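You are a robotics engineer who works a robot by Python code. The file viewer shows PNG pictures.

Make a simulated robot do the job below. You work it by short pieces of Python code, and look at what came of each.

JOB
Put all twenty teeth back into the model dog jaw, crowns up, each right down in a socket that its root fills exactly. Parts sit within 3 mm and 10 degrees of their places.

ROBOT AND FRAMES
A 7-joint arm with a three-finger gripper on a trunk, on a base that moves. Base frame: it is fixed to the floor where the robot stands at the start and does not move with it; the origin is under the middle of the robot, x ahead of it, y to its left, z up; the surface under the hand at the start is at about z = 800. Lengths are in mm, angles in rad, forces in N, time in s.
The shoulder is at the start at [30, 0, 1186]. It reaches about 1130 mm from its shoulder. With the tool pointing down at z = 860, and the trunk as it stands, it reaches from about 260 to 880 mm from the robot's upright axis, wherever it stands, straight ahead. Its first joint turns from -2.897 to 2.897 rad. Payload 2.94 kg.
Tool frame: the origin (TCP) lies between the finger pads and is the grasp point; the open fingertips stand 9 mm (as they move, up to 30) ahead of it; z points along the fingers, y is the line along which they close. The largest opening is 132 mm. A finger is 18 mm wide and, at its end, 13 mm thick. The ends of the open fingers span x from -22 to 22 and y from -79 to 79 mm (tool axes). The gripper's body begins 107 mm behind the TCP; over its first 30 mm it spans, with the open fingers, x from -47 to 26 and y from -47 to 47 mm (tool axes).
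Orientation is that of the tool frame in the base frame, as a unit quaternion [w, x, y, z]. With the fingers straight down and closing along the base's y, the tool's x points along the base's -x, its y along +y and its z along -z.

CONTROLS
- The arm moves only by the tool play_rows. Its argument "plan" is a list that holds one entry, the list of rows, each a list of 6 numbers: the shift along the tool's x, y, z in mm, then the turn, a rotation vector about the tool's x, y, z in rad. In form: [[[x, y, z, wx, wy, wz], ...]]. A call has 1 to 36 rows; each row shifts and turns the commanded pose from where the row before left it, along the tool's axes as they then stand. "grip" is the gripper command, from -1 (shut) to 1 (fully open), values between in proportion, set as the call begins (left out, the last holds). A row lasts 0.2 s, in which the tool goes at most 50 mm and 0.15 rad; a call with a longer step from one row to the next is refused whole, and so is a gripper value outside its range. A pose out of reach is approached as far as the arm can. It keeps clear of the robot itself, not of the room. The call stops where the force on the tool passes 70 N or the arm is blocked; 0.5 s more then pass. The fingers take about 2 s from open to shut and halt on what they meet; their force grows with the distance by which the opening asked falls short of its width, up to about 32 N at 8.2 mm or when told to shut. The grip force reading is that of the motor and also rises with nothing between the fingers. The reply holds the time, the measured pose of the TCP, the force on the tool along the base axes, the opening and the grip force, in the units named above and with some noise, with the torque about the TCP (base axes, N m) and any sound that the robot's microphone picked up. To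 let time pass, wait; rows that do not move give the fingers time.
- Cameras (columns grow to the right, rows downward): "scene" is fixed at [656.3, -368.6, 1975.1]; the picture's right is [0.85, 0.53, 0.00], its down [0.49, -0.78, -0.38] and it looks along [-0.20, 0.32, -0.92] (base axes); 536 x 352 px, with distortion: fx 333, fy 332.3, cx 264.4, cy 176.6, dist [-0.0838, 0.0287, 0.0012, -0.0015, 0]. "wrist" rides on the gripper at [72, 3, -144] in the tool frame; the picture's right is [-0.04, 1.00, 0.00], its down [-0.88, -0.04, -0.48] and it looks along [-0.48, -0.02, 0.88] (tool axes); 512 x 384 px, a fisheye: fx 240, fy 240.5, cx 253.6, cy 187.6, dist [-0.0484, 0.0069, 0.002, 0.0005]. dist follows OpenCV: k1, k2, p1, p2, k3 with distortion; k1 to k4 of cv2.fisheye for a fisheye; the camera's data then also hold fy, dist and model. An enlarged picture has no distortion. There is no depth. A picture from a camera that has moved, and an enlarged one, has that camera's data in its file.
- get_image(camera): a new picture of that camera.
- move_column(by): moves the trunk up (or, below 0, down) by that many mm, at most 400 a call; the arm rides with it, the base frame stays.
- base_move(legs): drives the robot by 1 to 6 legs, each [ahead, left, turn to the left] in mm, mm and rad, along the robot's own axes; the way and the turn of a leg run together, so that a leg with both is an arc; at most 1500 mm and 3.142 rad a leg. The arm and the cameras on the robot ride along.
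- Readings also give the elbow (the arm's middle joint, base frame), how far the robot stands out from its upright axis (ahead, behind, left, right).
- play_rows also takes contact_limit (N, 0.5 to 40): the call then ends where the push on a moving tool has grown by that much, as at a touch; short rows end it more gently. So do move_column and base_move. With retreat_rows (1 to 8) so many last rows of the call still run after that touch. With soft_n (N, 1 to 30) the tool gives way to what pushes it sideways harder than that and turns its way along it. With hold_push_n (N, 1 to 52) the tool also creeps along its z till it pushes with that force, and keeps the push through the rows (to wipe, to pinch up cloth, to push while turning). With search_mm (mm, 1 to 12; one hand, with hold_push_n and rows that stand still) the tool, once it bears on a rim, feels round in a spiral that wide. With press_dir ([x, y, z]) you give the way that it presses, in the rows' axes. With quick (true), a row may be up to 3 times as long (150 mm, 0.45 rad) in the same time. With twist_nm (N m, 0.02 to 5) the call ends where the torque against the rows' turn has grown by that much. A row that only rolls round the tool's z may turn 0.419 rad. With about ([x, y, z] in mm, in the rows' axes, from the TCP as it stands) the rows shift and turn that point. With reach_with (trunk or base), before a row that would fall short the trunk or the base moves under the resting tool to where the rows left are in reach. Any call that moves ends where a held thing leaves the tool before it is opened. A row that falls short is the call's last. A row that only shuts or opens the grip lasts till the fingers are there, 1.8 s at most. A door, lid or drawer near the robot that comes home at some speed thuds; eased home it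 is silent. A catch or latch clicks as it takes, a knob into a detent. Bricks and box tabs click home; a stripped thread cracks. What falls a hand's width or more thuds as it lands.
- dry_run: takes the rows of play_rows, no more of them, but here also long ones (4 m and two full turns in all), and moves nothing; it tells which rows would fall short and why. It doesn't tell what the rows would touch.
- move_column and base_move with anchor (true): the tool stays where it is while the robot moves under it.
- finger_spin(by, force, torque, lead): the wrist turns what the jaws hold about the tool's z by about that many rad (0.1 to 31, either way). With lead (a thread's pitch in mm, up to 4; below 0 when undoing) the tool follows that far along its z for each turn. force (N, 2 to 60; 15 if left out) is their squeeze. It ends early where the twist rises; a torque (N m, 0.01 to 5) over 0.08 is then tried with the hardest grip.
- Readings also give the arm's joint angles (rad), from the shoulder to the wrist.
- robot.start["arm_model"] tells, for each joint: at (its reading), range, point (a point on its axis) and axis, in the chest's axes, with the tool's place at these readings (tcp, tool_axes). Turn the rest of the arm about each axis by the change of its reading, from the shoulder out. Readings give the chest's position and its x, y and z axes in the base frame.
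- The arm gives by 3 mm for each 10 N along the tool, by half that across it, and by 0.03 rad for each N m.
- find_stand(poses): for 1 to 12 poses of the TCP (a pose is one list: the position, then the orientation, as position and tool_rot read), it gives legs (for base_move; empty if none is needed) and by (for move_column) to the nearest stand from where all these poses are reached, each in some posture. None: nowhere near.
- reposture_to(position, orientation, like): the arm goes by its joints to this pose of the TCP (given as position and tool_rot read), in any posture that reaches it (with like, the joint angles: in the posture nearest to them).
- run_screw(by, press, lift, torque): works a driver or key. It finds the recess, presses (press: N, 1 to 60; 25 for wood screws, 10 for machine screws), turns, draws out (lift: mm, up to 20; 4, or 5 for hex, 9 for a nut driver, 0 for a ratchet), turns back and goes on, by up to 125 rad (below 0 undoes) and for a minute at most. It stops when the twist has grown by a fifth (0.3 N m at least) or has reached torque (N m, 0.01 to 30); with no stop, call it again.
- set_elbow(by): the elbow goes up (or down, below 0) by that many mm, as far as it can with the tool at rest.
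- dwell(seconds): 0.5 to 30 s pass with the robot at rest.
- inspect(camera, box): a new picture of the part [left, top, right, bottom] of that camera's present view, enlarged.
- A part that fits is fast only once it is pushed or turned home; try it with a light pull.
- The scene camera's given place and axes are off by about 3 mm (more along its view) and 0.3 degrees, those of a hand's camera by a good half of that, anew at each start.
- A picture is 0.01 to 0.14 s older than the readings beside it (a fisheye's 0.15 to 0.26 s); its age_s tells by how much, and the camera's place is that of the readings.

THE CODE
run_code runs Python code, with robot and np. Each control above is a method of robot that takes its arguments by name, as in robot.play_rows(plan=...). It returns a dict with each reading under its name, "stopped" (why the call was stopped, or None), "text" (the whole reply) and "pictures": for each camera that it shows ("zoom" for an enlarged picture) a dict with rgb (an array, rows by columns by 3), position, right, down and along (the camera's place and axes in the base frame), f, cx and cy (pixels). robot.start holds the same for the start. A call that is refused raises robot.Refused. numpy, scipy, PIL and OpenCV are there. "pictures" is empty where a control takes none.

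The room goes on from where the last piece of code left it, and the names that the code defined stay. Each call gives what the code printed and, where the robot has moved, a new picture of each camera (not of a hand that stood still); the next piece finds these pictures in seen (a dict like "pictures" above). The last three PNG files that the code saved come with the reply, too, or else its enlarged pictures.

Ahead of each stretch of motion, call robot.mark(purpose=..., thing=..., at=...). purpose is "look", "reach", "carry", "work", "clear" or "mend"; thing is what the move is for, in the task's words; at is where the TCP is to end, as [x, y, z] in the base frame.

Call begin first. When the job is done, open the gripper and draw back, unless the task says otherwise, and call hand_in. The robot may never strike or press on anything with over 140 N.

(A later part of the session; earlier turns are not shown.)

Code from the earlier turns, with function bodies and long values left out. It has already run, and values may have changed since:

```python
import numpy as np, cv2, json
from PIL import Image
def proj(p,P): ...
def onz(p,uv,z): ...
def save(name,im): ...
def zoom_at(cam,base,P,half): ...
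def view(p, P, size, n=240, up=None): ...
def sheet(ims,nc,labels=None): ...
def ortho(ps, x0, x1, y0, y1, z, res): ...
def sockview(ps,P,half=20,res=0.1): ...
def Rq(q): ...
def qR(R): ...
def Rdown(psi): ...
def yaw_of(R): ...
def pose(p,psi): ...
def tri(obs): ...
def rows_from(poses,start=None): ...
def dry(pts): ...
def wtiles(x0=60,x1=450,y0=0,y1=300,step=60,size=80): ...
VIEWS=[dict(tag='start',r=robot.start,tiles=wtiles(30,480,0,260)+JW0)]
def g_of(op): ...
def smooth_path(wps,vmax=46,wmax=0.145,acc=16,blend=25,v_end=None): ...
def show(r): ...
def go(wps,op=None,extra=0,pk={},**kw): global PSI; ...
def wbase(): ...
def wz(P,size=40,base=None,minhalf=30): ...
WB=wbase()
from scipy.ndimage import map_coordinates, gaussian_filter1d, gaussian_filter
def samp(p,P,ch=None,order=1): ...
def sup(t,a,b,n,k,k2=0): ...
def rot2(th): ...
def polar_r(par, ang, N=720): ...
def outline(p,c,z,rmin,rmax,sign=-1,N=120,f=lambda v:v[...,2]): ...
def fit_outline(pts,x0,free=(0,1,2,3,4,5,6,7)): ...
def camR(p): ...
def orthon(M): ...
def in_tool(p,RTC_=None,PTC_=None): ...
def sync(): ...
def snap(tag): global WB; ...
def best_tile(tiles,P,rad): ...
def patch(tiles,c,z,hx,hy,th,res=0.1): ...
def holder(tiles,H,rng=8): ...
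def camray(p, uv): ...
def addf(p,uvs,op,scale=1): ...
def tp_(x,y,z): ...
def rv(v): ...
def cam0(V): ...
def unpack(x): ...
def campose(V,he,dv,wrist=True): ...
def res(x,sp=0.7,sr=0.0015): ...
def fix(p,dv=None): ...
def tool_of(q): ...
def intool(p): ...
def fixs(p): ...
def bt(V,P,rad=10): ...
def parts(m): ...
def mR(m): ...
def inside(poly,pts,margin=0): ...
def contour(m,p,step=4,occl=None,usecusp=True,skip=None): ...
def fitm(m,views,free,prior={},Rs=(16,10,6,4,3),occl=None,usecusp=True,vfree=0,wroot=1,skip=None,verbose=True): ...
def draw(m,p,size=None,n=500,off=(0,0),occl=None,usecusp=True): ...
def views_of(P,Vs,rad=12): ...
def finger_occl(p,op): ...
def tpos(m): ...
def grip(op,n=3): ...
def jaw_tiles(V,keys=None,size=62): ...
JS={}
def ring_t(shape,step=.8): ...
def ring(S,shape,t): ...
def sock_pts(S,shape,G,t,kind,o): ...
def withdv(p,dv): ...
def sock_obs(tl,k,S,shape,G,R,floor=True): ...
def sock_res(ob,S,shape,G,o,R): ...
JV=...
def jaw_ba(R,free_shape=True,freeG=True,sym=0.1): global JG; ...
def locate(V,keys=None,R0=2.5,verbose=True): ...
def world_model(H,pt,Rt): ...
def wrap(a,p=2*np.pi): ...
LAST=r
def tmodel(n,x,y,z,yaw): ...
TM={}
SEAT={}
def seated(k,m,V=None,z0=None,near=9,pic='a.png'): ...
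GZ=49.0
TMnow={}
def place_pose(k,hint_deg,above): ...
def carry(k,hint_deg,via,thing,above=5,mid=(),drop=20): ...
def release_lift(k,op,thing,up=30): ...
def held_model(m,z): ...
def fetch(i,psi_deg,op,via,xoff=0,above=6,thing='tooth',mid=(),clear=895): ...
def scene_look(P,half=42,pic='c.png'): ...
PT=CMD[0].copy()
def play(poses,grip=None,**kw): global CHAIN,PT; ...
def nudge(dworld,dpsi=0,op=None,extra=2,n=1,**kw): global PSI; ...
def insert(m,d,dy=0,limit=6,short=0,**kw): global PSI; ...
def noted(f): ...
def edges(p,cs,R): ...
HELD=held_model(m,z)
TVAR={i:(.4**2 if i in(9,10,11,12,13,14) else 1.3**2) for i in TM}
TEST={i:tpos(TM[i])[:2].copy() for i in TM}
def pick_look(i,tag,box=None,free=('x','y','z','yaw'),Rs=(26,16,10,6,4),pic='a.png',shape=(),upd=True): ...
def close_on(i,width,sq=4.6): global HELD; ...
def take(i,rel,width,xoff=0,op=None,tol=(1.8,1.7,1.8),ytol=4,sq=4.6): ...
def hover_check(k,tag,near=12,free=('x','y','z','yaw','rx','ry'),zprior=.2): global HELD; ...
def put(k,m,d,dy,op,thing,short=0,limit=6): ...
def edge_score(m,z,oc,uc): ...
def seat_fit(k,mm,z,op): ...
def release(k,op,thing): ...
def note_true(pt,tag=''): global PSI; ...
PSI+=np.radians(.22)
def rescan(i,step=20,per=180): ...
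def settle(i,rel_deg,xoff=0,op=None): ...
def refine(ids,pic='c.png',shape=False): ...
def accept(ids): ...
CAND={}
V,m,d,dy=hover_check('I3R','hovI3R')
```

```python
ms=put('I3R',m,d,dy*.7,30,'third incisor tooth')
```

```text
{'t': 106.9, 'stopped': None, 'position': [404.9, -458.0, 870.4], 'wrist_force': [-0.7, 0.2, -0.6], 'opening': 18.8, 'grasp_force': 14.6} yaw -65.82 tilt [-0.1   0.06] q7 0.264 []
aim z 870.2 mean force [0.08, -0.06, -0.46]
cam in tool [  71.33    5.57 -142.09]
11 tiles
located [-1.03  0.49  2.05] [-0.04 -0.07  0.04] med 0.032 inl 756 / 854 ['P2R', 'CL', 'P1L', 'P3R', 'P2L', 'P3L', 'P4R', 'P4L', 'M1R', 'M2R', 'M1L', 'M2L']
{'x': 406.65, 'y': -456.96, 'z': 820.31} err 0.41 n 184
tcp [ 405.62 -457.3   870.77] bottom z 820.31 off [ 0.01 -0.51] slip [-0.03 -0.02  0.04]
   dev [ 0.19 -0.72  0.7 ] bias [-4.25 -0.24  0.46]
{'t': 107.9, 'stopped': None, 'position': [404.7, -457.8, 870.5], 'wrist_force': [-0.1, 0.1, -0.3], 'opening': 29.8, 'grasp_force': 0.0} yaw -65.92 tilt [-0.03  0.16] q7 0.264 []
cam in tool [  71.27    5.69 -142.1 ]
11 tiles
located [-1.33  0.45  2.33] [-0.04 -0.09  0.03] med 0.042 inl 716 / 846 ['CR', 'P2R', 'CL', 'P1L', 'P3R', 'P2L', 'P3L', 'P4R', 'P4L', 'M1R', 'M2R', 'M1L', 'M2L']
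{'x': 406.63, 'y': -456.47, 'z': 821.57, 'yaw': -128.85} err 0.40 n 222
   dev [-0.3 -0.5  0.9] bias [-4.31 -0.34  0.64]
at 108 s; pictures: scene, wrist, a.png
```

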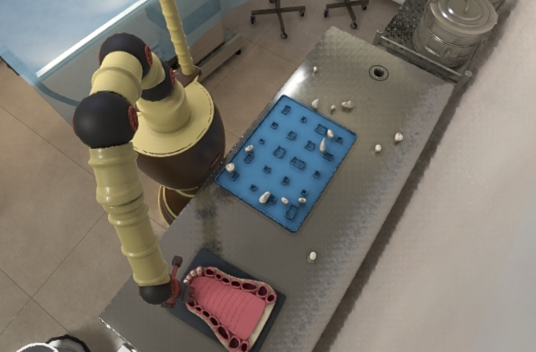

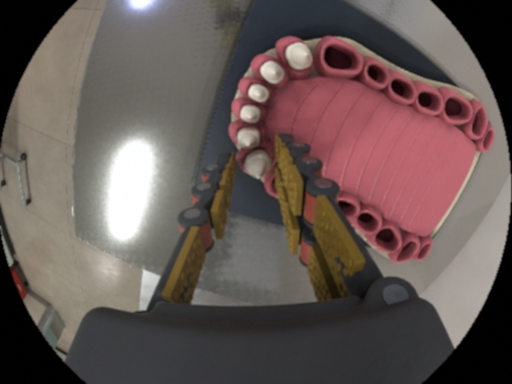

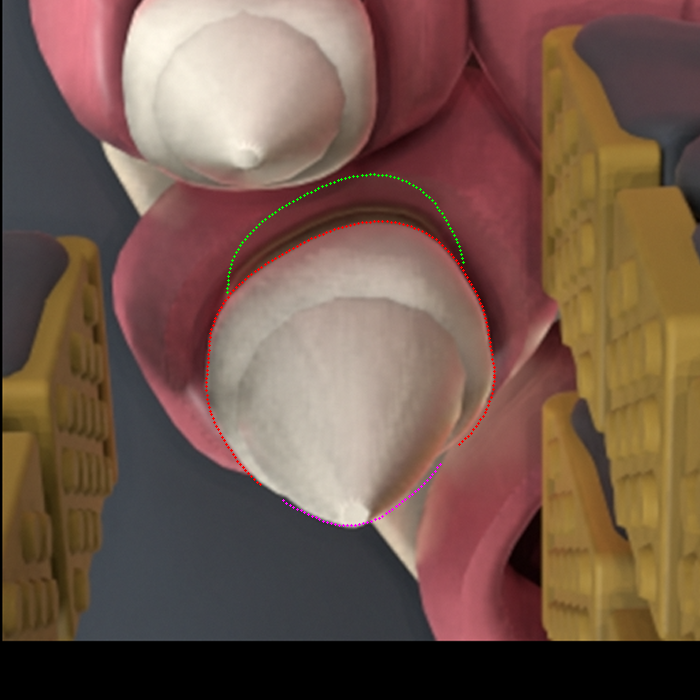

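```python
def teeth_tiles(V,ks):
    for k in ks:
        m=SEAT[k]; P=np.r_[JS[k][:2],820+(15+m['ht'])/2]; uv=proj(fix(V['base']),P)
        if 10<uv[0]<502 and 10<uv[1]<290: V.setdefault('tt',{})[k]=wz(P,max(m['ht']-10,2.4*m['a'],2.4*m['b'])*1.4)
def seat_views(k):
    out=[]; m=SEAT[k]; P=np.r_[JS[k][:2],845.]
    for V in VIEWS:
        if 'dv' not in V or V['r']['t']<TREL.get(k,1e9): continue
        c=[V['tt'][k]] if k in V.get('tt',{}) else V['tiles']
        p=best_tile([fix(t,V['dv']) for t in c],P,max(m['a'],m['b'])*.9)
        if p is not None: out.append((V['tag'],p,finger_occl(p,V['r']['opening'])))
    return out
TREL={'I2R':20,'I1L':36,'I1R':53.7,'I2L':70.1,'I3L':86.9,'I3R':107.8}
V=VIEWS[-1]; teeth_tiles(V,['I3L','I2L','I1L','I1R','I2R'])
for W_ in VIEWS:
    if W_['tag'] in('relI1R','relI2L'): W_['dv']=[J['dv'] for J in JV if J['tag']==W_['tag']][0]
ims=[];lab=[]
for k in ['I3L','I2L','I1L','I1R','I2R']:
    vs=[v for v in seat_views(k) if v[0].startswith('rel') and v[0]!='relI2R']; print(k,[v[0] for v in vs])
    m=fitm(dict(SEAT[k],z=820.5),[v[1] for v in vs],['x','y','z','yaw'],occl=[v[2] for v in vs],Rs=(8,5,3),wroot=0,prior=dict(x=.3,y=.3,yaw=.03))
    print('   off',(tpos(m)[:2]-JS[k][:2]).round(2))
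    for v in (vs[0],vs[-1]): ims.append(draw(m,v[1],n=330,occl=v[2])); lab.append(k+v[0])
save('a.png',sheet(ims[0::2]+ims[1::2],5,lab[0::2]+lab[1::2]))
```

```text
I3L ['relI3L', 'relI3R']
{'x': 402.58, 'y': -370.98, 'z': 821.26, 'yaw': -44.24} err 0.44 n 364
   off [0.13 0.32]
I2L ['relI2L', 'relI3R']
{'x': 390.38, 'y': -389.53, 'z': 820.97, 'yaw': -21.4} err 0.46 n 320
   off [-0.36 -0.25]
I1L ['relI1R', 'relI2L', 'relI3R']
{'x': 387.37, 'y': -406.89, 'z': 821.2, 'yaw': -3.4} err 0.52 n 437
   off [ 0.23 -0.21]
I1R ['relI1R', 'relI3R']
{'x': 387.64, 'y': -422.83, 'z': 821.44, 'yaw': 8.47} err 0.52 n 308
   off [-0.3  -0.06]
I2R ['relI1R', 'relI3R']
{'x': 393.06, 'y': -440.11, 'z': 821.19, 'yaw': 25.73} err 0.63 n 352
   off [-0.17 -0.42]
at 108 s; pictures: a.png
```

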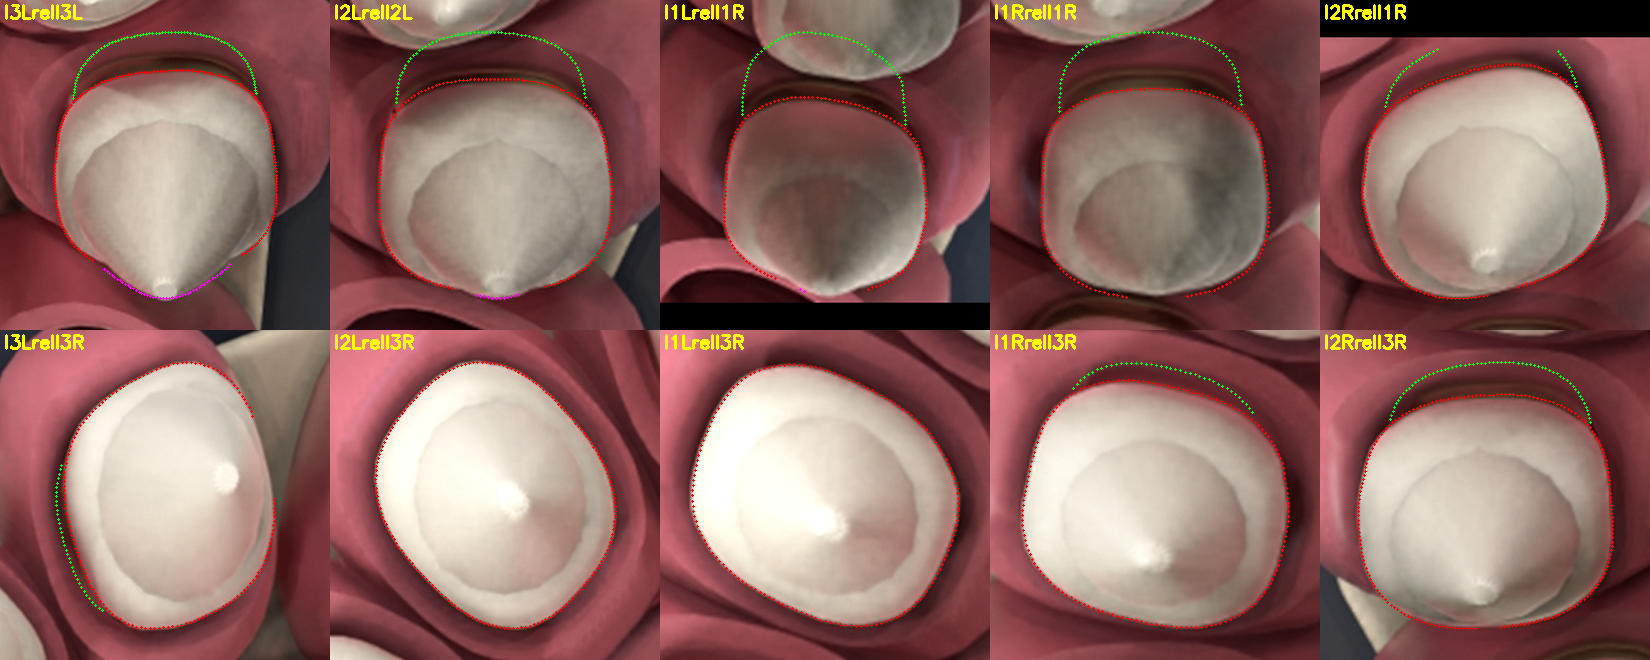

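```python
accept([1]); TM[1]['x']-=.3; TM[1]['y']-=.7; TEST[1]=tpos(TM[1])[:2].copy()
r=fetch(1,-54.5,30,915,thing='first premolar tooth',mid=[(395,20,915,.45)],clear=900)
m,pt,Rt=pick_look(1,'pre1',shape=('ht',))
```

```text
{'t': 114.7, 'stopped': None, 'position': [318.3, 591.0, 851.9], 'wrist_force': [0.0, 0.5, -0.2], 'opening': 29.8, 'grasp_force': 0.1} yaw -54.77 tilt [-0.15 -0.05] q7 2.073 []
cam in tool [  73.88    2.48 -144.14]
{'x': 314.77, 'y': 588.72, 'z': 798.17, 'yaw': 127.29, 'ht': 34.0} err 0.50 n 190
   dev [ 0.74  0.66 -0.22] bias [-3.68  0.04  0.09]
tcp [317.82 592.21 852.12] tooth in tool [-0.82 -3.65 53.95] rel yaw -177.97
at 115 s; pictures: scene, wrist, a.png
```

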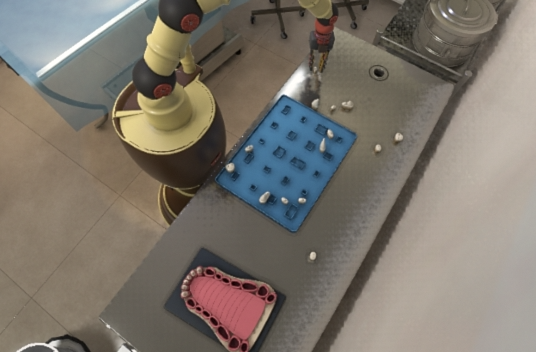

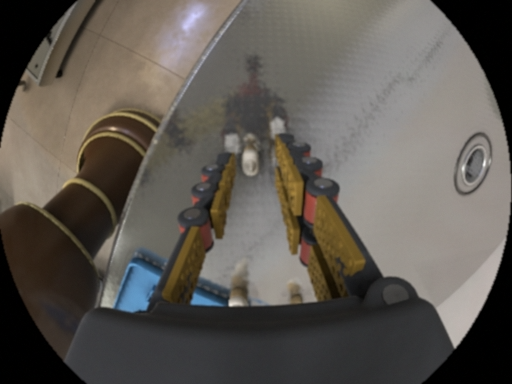

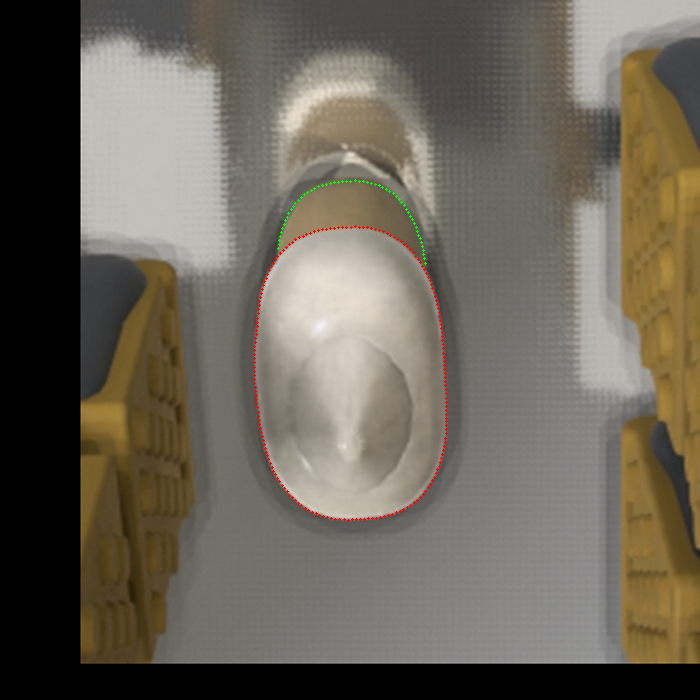

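```python
m=take(1,0,13.2,op=23,tol=(2.5,1.7,1.8))
if m is not None:
    r=carry('P1R',5,926,'first premolar tooth',above=6,mid=[(400,20,926,.55)])
    V,m,d,dy=hover_check('P1R','hovP1R')
```

```text
settle [-2.52 -2.73 -4.95] 2.03
{'t': 115.6, 'stopped': None, 'position': [316.6, 588.6, 846.2], 'wrist_force': [-0.2, -0.7, -0.3], 'opening': 23.3, 'grasp_force': 0.1} yaw -52.46 tilt [-0.05 -0.1 ] q7 2.032 []
cam in tool [  72.77    3.67 -144.67]
{'x': 315.43, 'y': 591.4, 'z': 797.97, 'yaw': 127.18} err 0.54 n 196
   dev [ 0.87 -1.33 -0.48] bias [-3.49 -0.24 -0.02]
tcp [316.02 587.57 846.68] tooth in tool [ 2.55  1.32 48.71] rel yaw 179.51
NOT CLOSED [ 2.55  1.32 -0.29] -0.48550746245131743
at 116 s; pictures: scene, wrist, a.png
```

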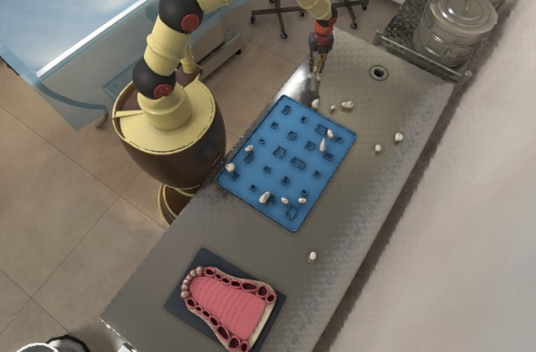

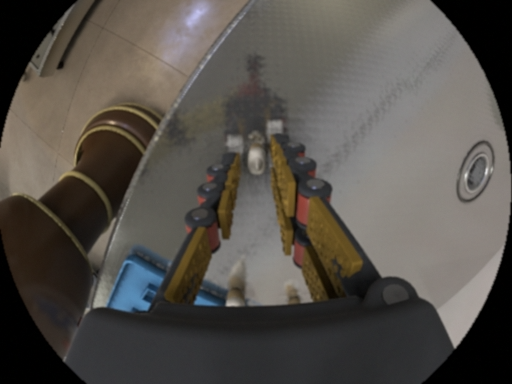

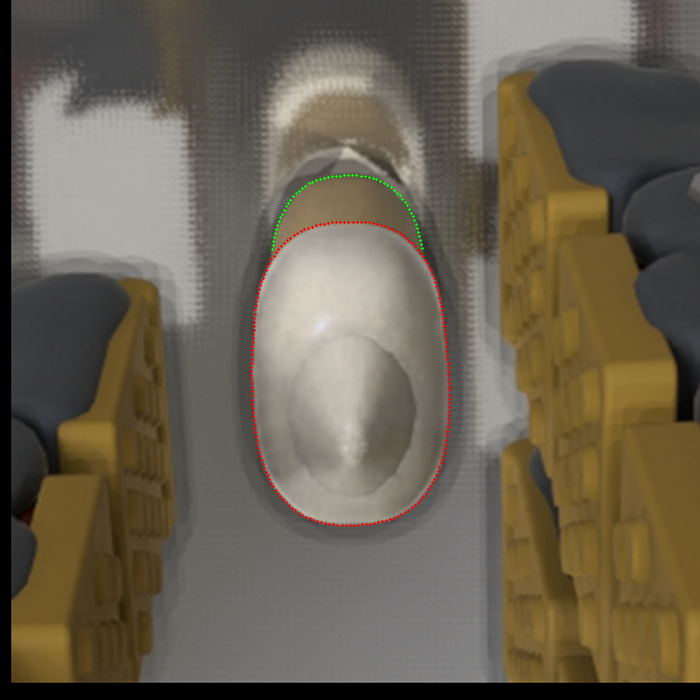

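```python
m=close_on(1,13.2)
if abs(HELD['t'][2]-49)<2.5 and np.abs(np.degrees(HELD['R'][:2,2])).max()<3:
    r=carry('P1R',5,926,'first premolar tooth',above=6,mid=[(400,20,926,.55)])
    V,m,d,dy=hover_check('P1R','hovP1R')
```

```text
{'t': 116.7, 'stopped': None, 'position': [316.5, 588.4, 846.4], 'wrist_force': [0.2, 0.6, 0.7], 'opening': 13.1, 'grasp_force': 13.7} yaw -52.46 tilt [-0.1  -0.21] q7 2.032 []
cam in tool [  72.68    3.69 -144.64]
{'x': 315.17, 'y': 589.05, 'z': 797.88, 'yaw': 127.35, 'rx': 0.88, 'ry': -0.16} err 0.53 n 133
   dev [ 0.73 -0.91 -0.34] bias [-3.35 -0.42 -0.08]
in hand [ 1.54  0.37 48.89] rel yaw 179.69 axis [-0.6 -1. ]
to [ 472.6 -469.9  890.7] 5.0
{'t': 123.9, 'stopped': None, 'position': [471.8, -468.5, 892.7], 'wrist_force': [0.3, 0.0, 0.2], 'opening': 13.1, 'grasp_force': 13.1} yaw 4.70 tilt [0. 0.] q7 -0.901 []
cam in tool [  72.53    2.65 -141.8 ]
11 tiles
located [ 0.36 -0.39  0.87] [ 0.07  0.01 -0.09] med 0.061 inl 633 / 809 ['CL', 'CR', 'P1L', 'P1R', 'P2L', 'P2R', 'P3L', 'P3R', 'P4L', 'P4R', 'M1L', 'M1R', 'M2R']
{'x': 469.72, 'y': -469.62, 'z': 842.85, 'yaw': -175.33, 'rx': 1.34, 'ry': 2.04} err 0.59 n 135
tcp [ 471.68 -470.08  891.64] in hand [ 1.91  0.54 48.8 ] change [ 0.36  0.16 -0.09] to go [ 1.32 -0.07] dyaw 0.05 above rim 7.08
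   dev [ 0.12 -0.47  0.22] bias [-4.05 -0.5   0.53]
at 124 s; pictures: scene, wrist, b.png, a.png
```

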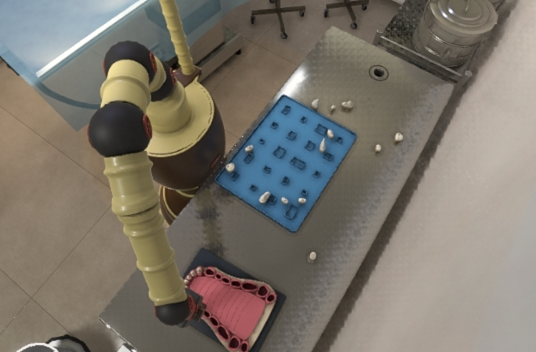

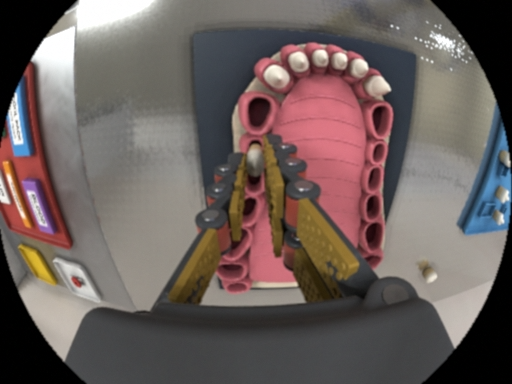

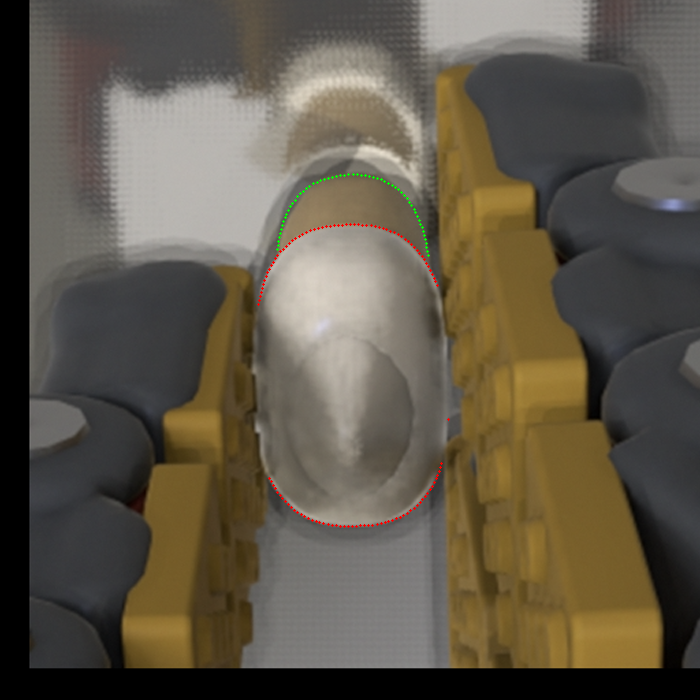

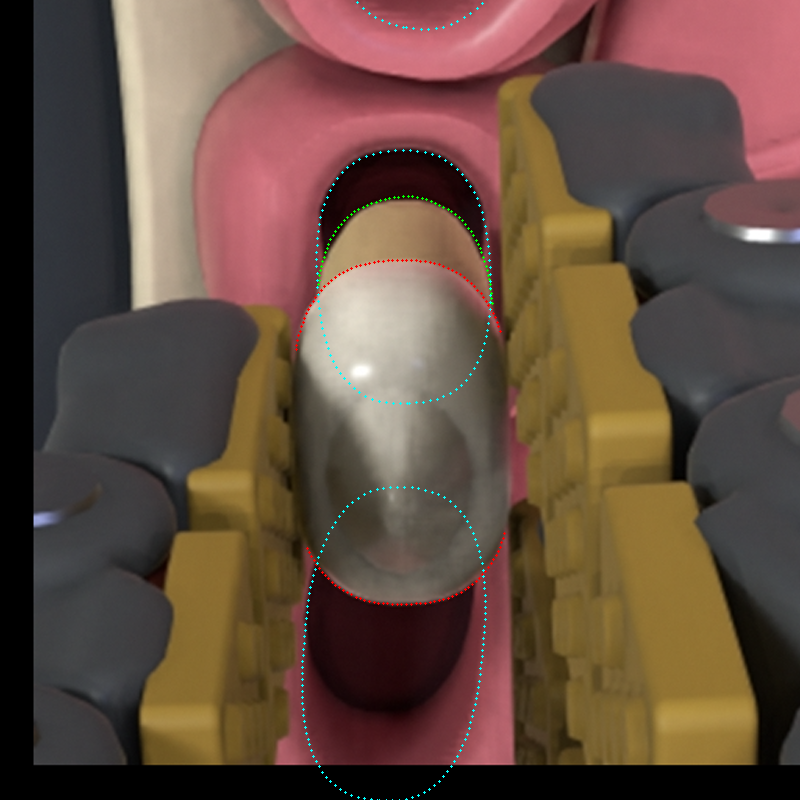

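```python
ms=put('P1R',m,d,dy*.7,30,'first premolar tooth')
if ms is not None and ms['z']<823.3:
    save('c.png',np.array(Image.open('a.png')))
    TREL['P1R']=LAST['t']-.01
    r=fetch(3,69.7,30,922,thing='first premolar tooth',clear=895)
    m,pt,Rt=pick_look(3,'pre3')
```

```text
{'t': 126.3, 'stopped': None, 'position': [472.2, -469.7, 868.7], 'wrist_force': [2.5, -1.1, 0.2], 'opening': 13.1, 'grasp_force': 13.8} yaw 4.59 tilt [ 0.23 -0.11] q7 -0.906 []
aim z 868.6 mean force [2.96, -0.66, 0.15]
cam in tool [  71.97    3.4  -143.29]
9 tiles
located [0.05 0.29 0.99] [ 0.04 -0.02 -0.04] med 0.060 inl 585 / 756 ['P2R', 'CR', 'P3R', 'P4R', 'P1L', 'CL', 'P2L', 'P3L', 'M1R', 'P4L', 'M1L']
{'x': 470.39, 'y': -469.41, 'z': 820.35} err 0.17 n 136
tcp [ 472.18 -469.73  869.22] bottom z 820.35 off [-0.64  0.28] slip [-0.01 -0.03  0.06]
   dev [-0.65  0.17  0.62] bias [-4.17 -0.47  0.64]
{'t': 127.5, 'stopped': None, 'position': [471.7, -468.9, 869.2], 'wrist_force': [-0.1, 0.7, -0.1], 'opening': 29.5, 'grasp_force': 0.1} yaw 4.59 tilt [0.23 0.01] q7 -0.906 []
cam in tool [  71.86    2.48 -143.59]
9 tiles
located [-0.8   0.58 -0.12] [ 0.   -0.01  0.02] med 0.056 inl 656 / 792 ['P2R', 'CR', 'P3R', 'P4R', 'P1L', 'CL', 'P2L', 'P3L', 'M1R', 'P4L', 'M1L']
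{'x': 471.03, 'y': -469.63, 'z': 820.92, 'yaw': -175.35} err 1.30 n 197
   dev [-1.59  0.29  0.26] bias [-4.42 -0.42  0.68]
{'t': 134.2, 'stopped': None, 'position': [475.2, 450.6, 852.3], 'wrist_force': [-0.4, 0.6, -0.5], 'opening': 29.5, 'grasp_force': 0.1} yaw 69.73 tilt [0. 0.] q7 -0.424 []
cam in tool [  72.64    3.87 -143.3 ]
{'x': 475.9, 'y': 450.03, 'z': 798.12, 'yaw': 69.73} err 0.52 n 191
   dev [-2.04 -1.39 -0.44] bias [-3.96 -0.68 -0.01]
tcp [475.03 450.71 852.05] tooth in tool [-0.19 -0.97 53.93] rel yaw -0.02
at 134 s; pictures: scene, wrist, c.png, a.png
```

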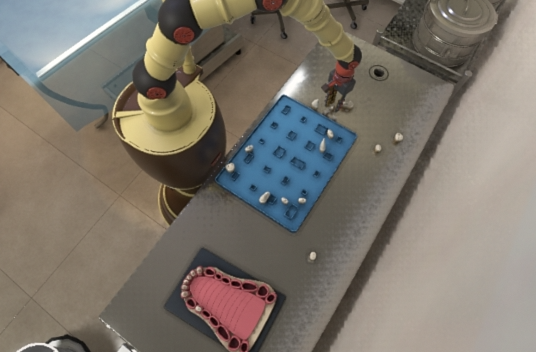

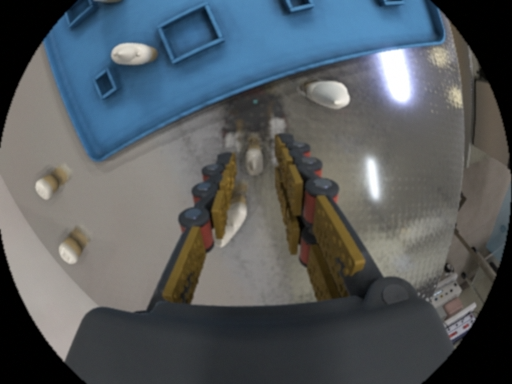

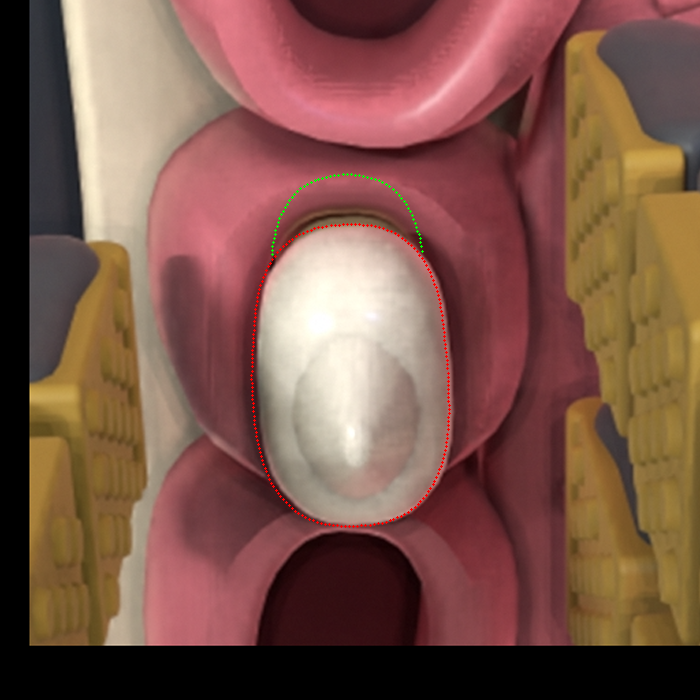

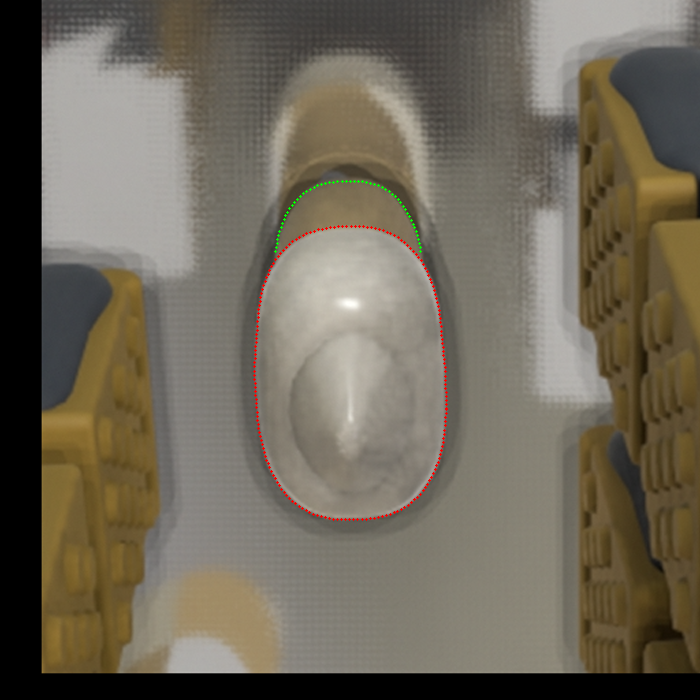

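```python
refine([18,19,2,6])
m=take(3,0,13.2,op=23,tol=(2.8,1.7,1.8))
if m is not None and np.abs(np.degrees(HELD['R'][:2,2])).max()<3:
    r=carry('P1L',1,932,'first premolar tooth',above=6)
    V,m,d,dy=hover_check('P1L','hovP1L')
```

```text
18 M2 [ 0.06 -2.75] yaw 33.3 -> 32.3 err 0.75
19 M1 [ 0.18 -2.68] yaw 14.1 -> 14.0 err 0.76
2 C [-0.06 -2.67] yaw -25.8 -> -25.6 err 0.50
6 P3 [ 0.14 -3.01] yaw 143.4 -> 143.6 err 0.42
settle [ 0.87 -0.19 -4.93] -0.02
{'t': 135.2, 'stopped': None, 'position': [475.7, 450.9, 848.1], 'wrist_force': [0.3, 0.3, -0.4], 'opening': 22.3, 'grasp_force': 0.0} yaw 69.73 tilt [-0.03 -0.16] q7 -0.424 []
cam in tool [  73.41    3.35 -143.6 ]
{'x': 476.35, 'y': 452.11, 'z': 798.09, 'yaw': 69.87} err 0.41 n 194
   dev [-1.27 -1.64  0.59] bias [-4.17 -0.95  0.09]
tcp [475.34 449.24 848.01] tooth in tool [-2.32 -0.1  49.92] rel yaw 0.05
{'t': 137.0, 'stopped': None, 'position': [476.0, 450.1, 847.8], 'wrist_force': [0.3, 0.0, -0.7], 'opening': 13.2, 'grasp_force': 15.3} yaw 69.73 tilt [0.09 0.07] q7 -0.422 []
cam in tool [  69.99    4.39 -143.12]
{'x': 476.76, 'y': 451.41, 'z': 798.1, 'yaw': 69.8, 'rx': -1.06, 'ry': -0.9} err 0.49 n 140
   dev [-0.9  -1.05  0.26] bias [-4.31 -1.11  0.13]
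in hand [-2.09 -0.41 49.63] rel yaw 0.08 axis [-0.7  1.1]
to [ 463.1 -351.5  891.4] 0.8
{'t': 142.8, 'stopped': None, 'position': [463.1, -348.6, 892.0], 'wrist_force': [0.2, 0.3, 0.2], 'opening': 13.2, 'grasp_force': 15.4} yaw 0.80 tilt [ 0.   -0.11] q7 -0.695 []
cam in tool [  71.47    2.61 -143.8 ]
10 tiles
located [-0.69 -1.41 -0.16] [ 0.06 -0.04 -0.04] med 0.059 inl 526 / 684 ['CL', 'CR', 'P1L', 'P2L', 'P2R', 'P3L', 'P3R', 'P4L', 'P4R', 'M1L', 'M1R', 'M2L']
{'x': 464.77, 'y': -351.51, 'z': 842.5, 'yaw': 0.56, 'rx': -1.49, 'ry': 1.49} err 0.45 n 141
tcp [ 463.02 -351.01  891.97] in hand [-1.72 -0.52 49.47] change [ 0.36 -0.11 -0.16] to go [ 0.41 -0.36] dyaw 0.33 above rim 6.74
   dev [-0.2  -0.39  0.17] bias [-4.59 -0.72  0.65]
at 143 s; pictures: scene, wrist, c.png, b.png, a.png
```

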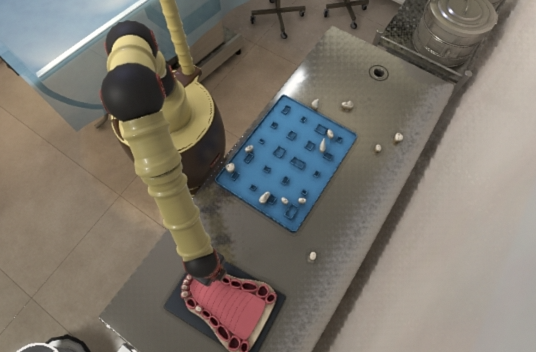

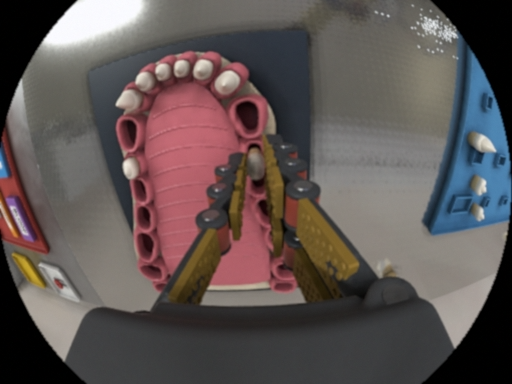

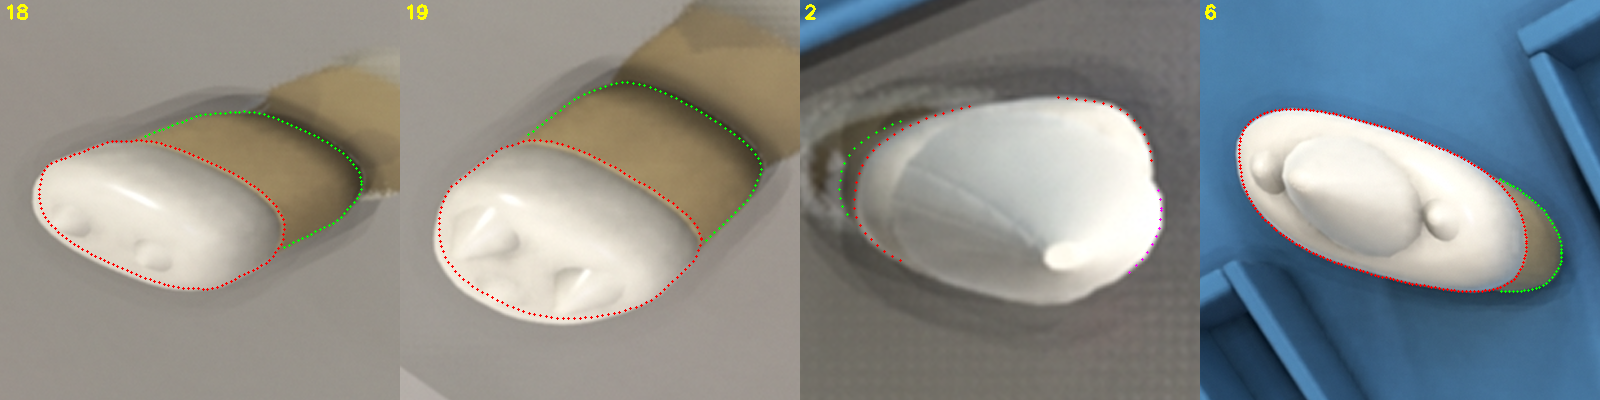

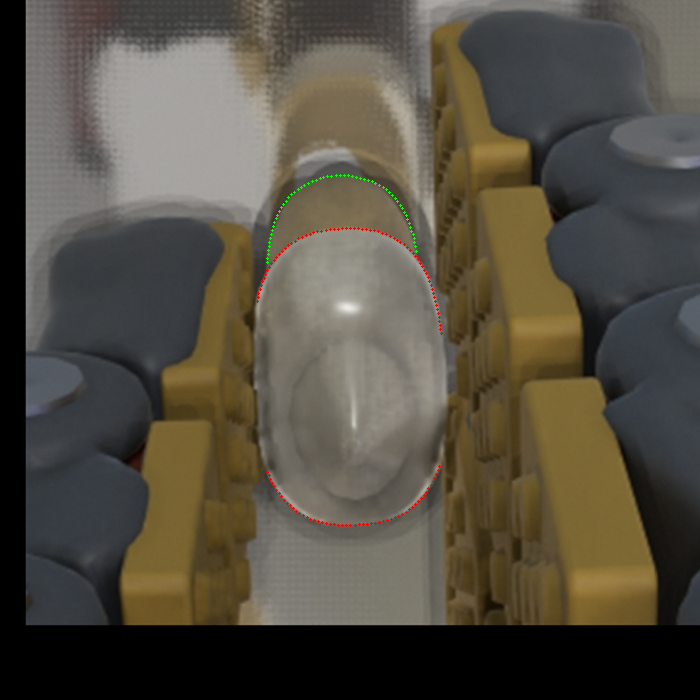

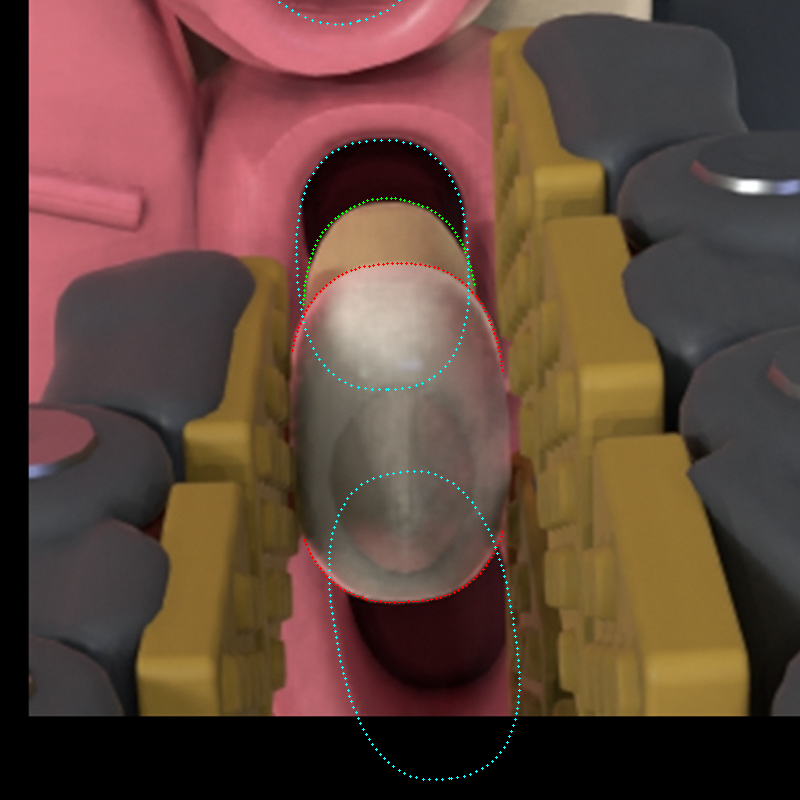

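```python
def edges(p,cs,R):
    im=p['rgb'].astype(np.float32); out=[]
    F=[(im[...,1]-im[...,2])*2.8,np.sqrt(im.min(2)+25)*26,np.sqrt(im.min(2)+25)*26]
    t=np.arange(-R-3,R+3.01,.25)
    for k,(i,j,w,pt,nn) in enumerate(cs):
        if len(pt)==0: out.append((pt,np.zeros(0))); continue
        v=0
        for o in(-3,-1.5,0,1.5,3):
            q=pt[:,None]+t[None,:,None]*nn[:,None]+o*nn[:,None,::-1]*[1,-1]
            v=v+map_coordinates(F[k],[q[...,1],q[...,0]],order=1,mode='nearest')/5
        g=-gaussian_filter1d(v,4,axis=1,order=1)*4
        sc_=g*np.exp(-.5*(t/(R*.9))**2); sc_[:,np.abs(t)>R]=-1; jj=sc_.argmax(1)
        for _ in range(6):
            ii=np.arange(len(jj)); up=g[ii,np.minimum(jj+1,len(t)-1)]>g[ii,jj]; dn=g[ii,np.maximum(jj-1,0)]>g[ii,jj]; jj=jj+up-(dn&~up)
        gg=g[np.arange(len(jj)),jj]
        out.append((pt+t[jj][:,None]*nn,np.clip((gg-1.5)/4,0,1)))
    return out
for i in(18,19,2,6): TM[i]['y']-=1.3; TM[i]['yaw']=CAND[i]['yaw']; TEST[i]=tpos(TM[i])[:2].copy()
V,m,d,dy=hover_check('P1L','hovP1L')
ms=put('P1L',m,d,dy*.7,31,'first premolar tooth')
def after(k,ms,look=()):
    ok=ms is not None and ms['z']<823.3
    if ok:
        save('c.png',np.array(Image.open('a.png'))); TREL[k]=LAST['t']-.01; teeth_tiles(VIEWS[-1],look)
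    return ok
if after('P1L',ms,['P1R','I3R','I3L']):
    TM[12]['yaw']-=np.pi
    r=fetch(12,-7.1,31,905,thing='second premolar tooth',clear=888)
    m,pt,Rt=pick_look(12,'pre12')
```

```text
cam in tool [  71.47    2.61 -143.8 ]
10 tiles
located [-0.7  -1.41 -0.15] [ 0.06 -0.04 -0.04] med 0.058 inl 536 / 683 ['CL', 'CR', 'P1L', 'P2L', 'P2R', 'P3L', 'P3R', 'P4L', 'P4R', 'M1L', 'M1R', 'M2L']
{'x': 465.04, 'y': -351.49, 'z': 842.44, 'yaw': 0.47, 'rx': -1.44, 'ry': 0.78} err 0.49 n 140
tcp [ 463.01 -351.01  891.98] in hand [-2.01 -0.51 49.55] change [-0.28  0.01  0.07] to go [ 0.14 -0.38] dyaw 0.42 above rim 6.67
   dev [-0.2  -0.39  0.18] bias [-4.59 -0.72  0.65]
{'t': 145.1, 'stopped': None, 'position': [463.3, -351.2, 870.5], 'wrist_force': [-0.5, -1.7, 1.6], 'opening': 13.2, 'grasp_force': 15.7} yaw 1.26 tilt [ 0.   -0.23] q7 -0.702 []
aim z 869.3 mean force [-0.18, -3.03, 1.92]
cam in tool [  72.74    3.33 -142.71]
8 tiles
located [0.87 0.45 0.13] [ 0.05 -0.02 -0.03] med 0.057 inl 542 / 689 ['P2L', 'CL', 'P3L', 'P4L', 'CR', 'P2R', 'P3R', 'M1L', 'P4R', 'M1R', 'M2R']
{'x': 465.49, 'y': -351.79, 'z': 819.95} err 0.31 n 141
tcp [ 463.43 -351.16  869.64] bottom z 819.95 off [0.31 0.08] slip [-0.05 -0.03  0.14]
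   dev [0.17 0.05 0.32] bias [-4.56 -0.71  0.7 ]
{'t': 146.7, 'stopped': None, 'position': [462.6, -349.8, 868.1], 'wrist_force': [-0.6, 0.1, -0.2], 'opening': 31.1, 'grasp_force': 0.1} yaw 1.38 tilt [ 0.   -0.23] q7 -0.702 []
cam in tool [  70.94    3.23 -144.41]
8 tiles
located [-0.75  1.01  0.01] [ 0.05 -0.01  0.06] med 0.064 inl 629 / 822 ['P2L', 'CL', 'P3L', 'P4L', 'CR', 'P2R', 'P3R', 'M1L', 'P4R', 'M1R', 'M2R']
{'x': 465.19, 'y': -351.8, 'z': 821.41, 'yaw': 0.69} err 1.10 n 197
   dev [-0.43  1.64 -0.5 ] bias [-4.62 -0.48  0.63]
{'t': 150.5, 'stopped': None, 'position': [514.0, -7.8, 857.3], 'wrist_force': [-0.6, 0.8, -0.2], 'opening': 31.1, 'grasp_force': 0.1} yaw -7.22 tilt [ 0.1  -0.24] q7 0.113 []
cam in tool [  71.      2.3  -144.27]
{'x': 514.12, 'y': -6.95, 'z': 802.08, 'yaw': -7.03} err 0.32 n 152
   dev [-0.29 -0.75  0.46] bias [-4.41 -1.11  0.26]
tcp [513.63  -7.13 857.42] tooth in tool [2.000e-02 1.710e+00 5.534e+01] rel yaw 0.08
at 150 s; pictures: scene, wrist, c.png, a.png
```

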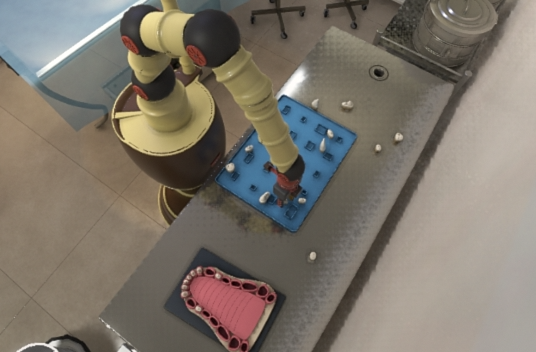

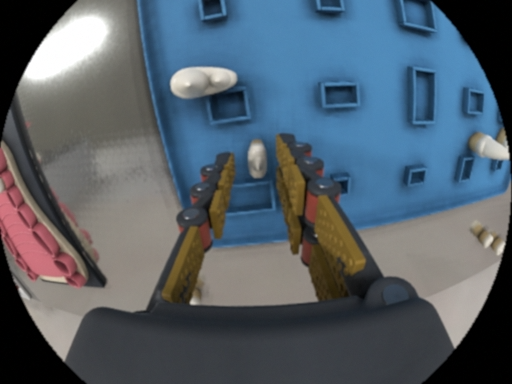

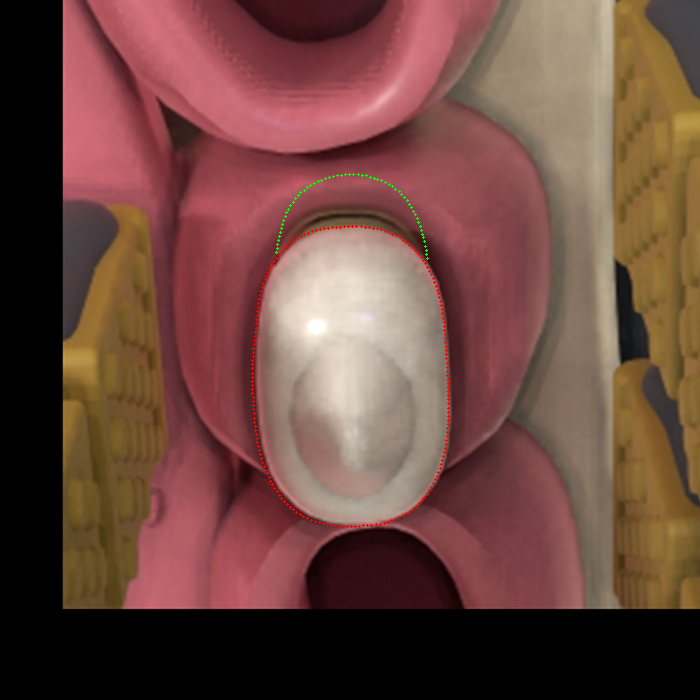

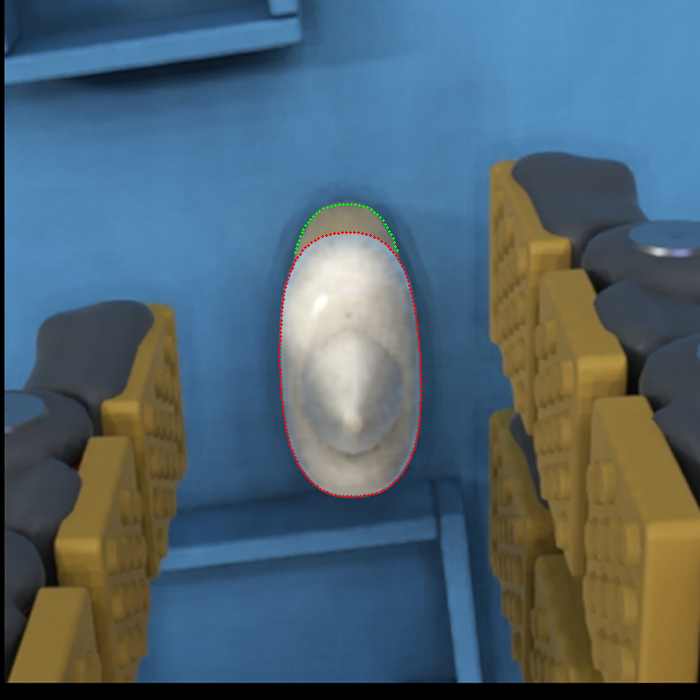

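```python
m=take(12,0,14.5,op=24,tol=(3,1.7,1.8))
if m is not None and np.abs(np.degrees(HELD['R'][:2,2])).max()<3:
    r=carry('P2R',-2,918,'second premolar tooth',above=6)
    V,m,d,dy=hover_check('P2R','hovP2R')
```

```text
settle [ 0.04  1.58 -6.34] 0.08
{'t': 151.3, 'stopped': None, 'position': [515.0, -5.2, 851.7], 'wrist_force': [-0.1, 0.7, 0.5], 'opening': 24.5, 'grasp_force': 0.1} yaw -7.22 tilt [-0.01 -0.23] q7 0.122 []
cam in tool [  72.42    2.44 -143.63]
{'x': 514.65, 'y': -5.72, 'z': 802.26, 'yaw': -6.81} err 0.53 n 158
   dev [-0.08 -0.47  0.59] bias [-4.44 -1.21  0.35]
tcp [513.69  -5.77 851.55] tooth in tool [-0.33  0.44 49.28] rel yaw 0.24
{'t': 152.8, 'stopped': None, 'position': [515.1, -4.8, 852.2], 'wrist_force': [0.4, 0.7, 2.4], 'opening': 14.6, 'grasp_force': 15.3} yaw -7.11 tilt [ 0.23 -0.01] q7 0.113 []
cam in tool [  73.72    3.47 -143.59]
{'x': 513.81, 'y': -5.58, 'z': 802.32, 'yaw': -7.17, 'rx': 0.08, 'ry': -0.24} err 0.46 n 102
   dev [ 0.01 -0.23  0.75] bias [-4.44 -1.25  0.45]
in hand [ 7.000e-02 -2.000e-02  4.949e+01] rel yaw -0.02 axis [ 0.1 -0.1]
to [ 499.3 -469.2  891.3] -2.3
{'t': 157.1, 'stopped': None, 'position': [499.0, -466.8, 892.8], 'wrist_force': [0.5, 0.8, 0.4], 'opening': 14.6, 'grasp_force': 15.8} yaw -2.52 tilt [ 0.11 -0.12] q7 -0.742 []
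cam in tool [  73.31    2.59 -142.16]
10 tiles
located [ 1.22 -0.06  1.22] [ 0.07 -0.02 -0.07] med 0.063 inl 614 / 836 ['CL', 'CR', 'P2L', 'P2R', 'P3L', 'P3R', 'P4L', 'P4R', 'M1L', 'M1R', 'M2L', 'M2R']
{'x': 498.6, 'y': -468.1, 'z': 843.07, 'yaw': -2.55, 'rx': 0.17, 'ry': 0.23} err 0.50 n 104
tcp [ 498.74 -468.07  892.41] in hand [ 0.2   0.   49.34] change [ 0.13  0.02 -0.15] to go [ 0.67 -1.16] dyaw 0.27 above rim 7.31
   dev [-0.35  0.4   1.08] bias [-4.68 -0.58  0.87]
at 157 s; pictures: scene, wrist, b.png, a.png
```

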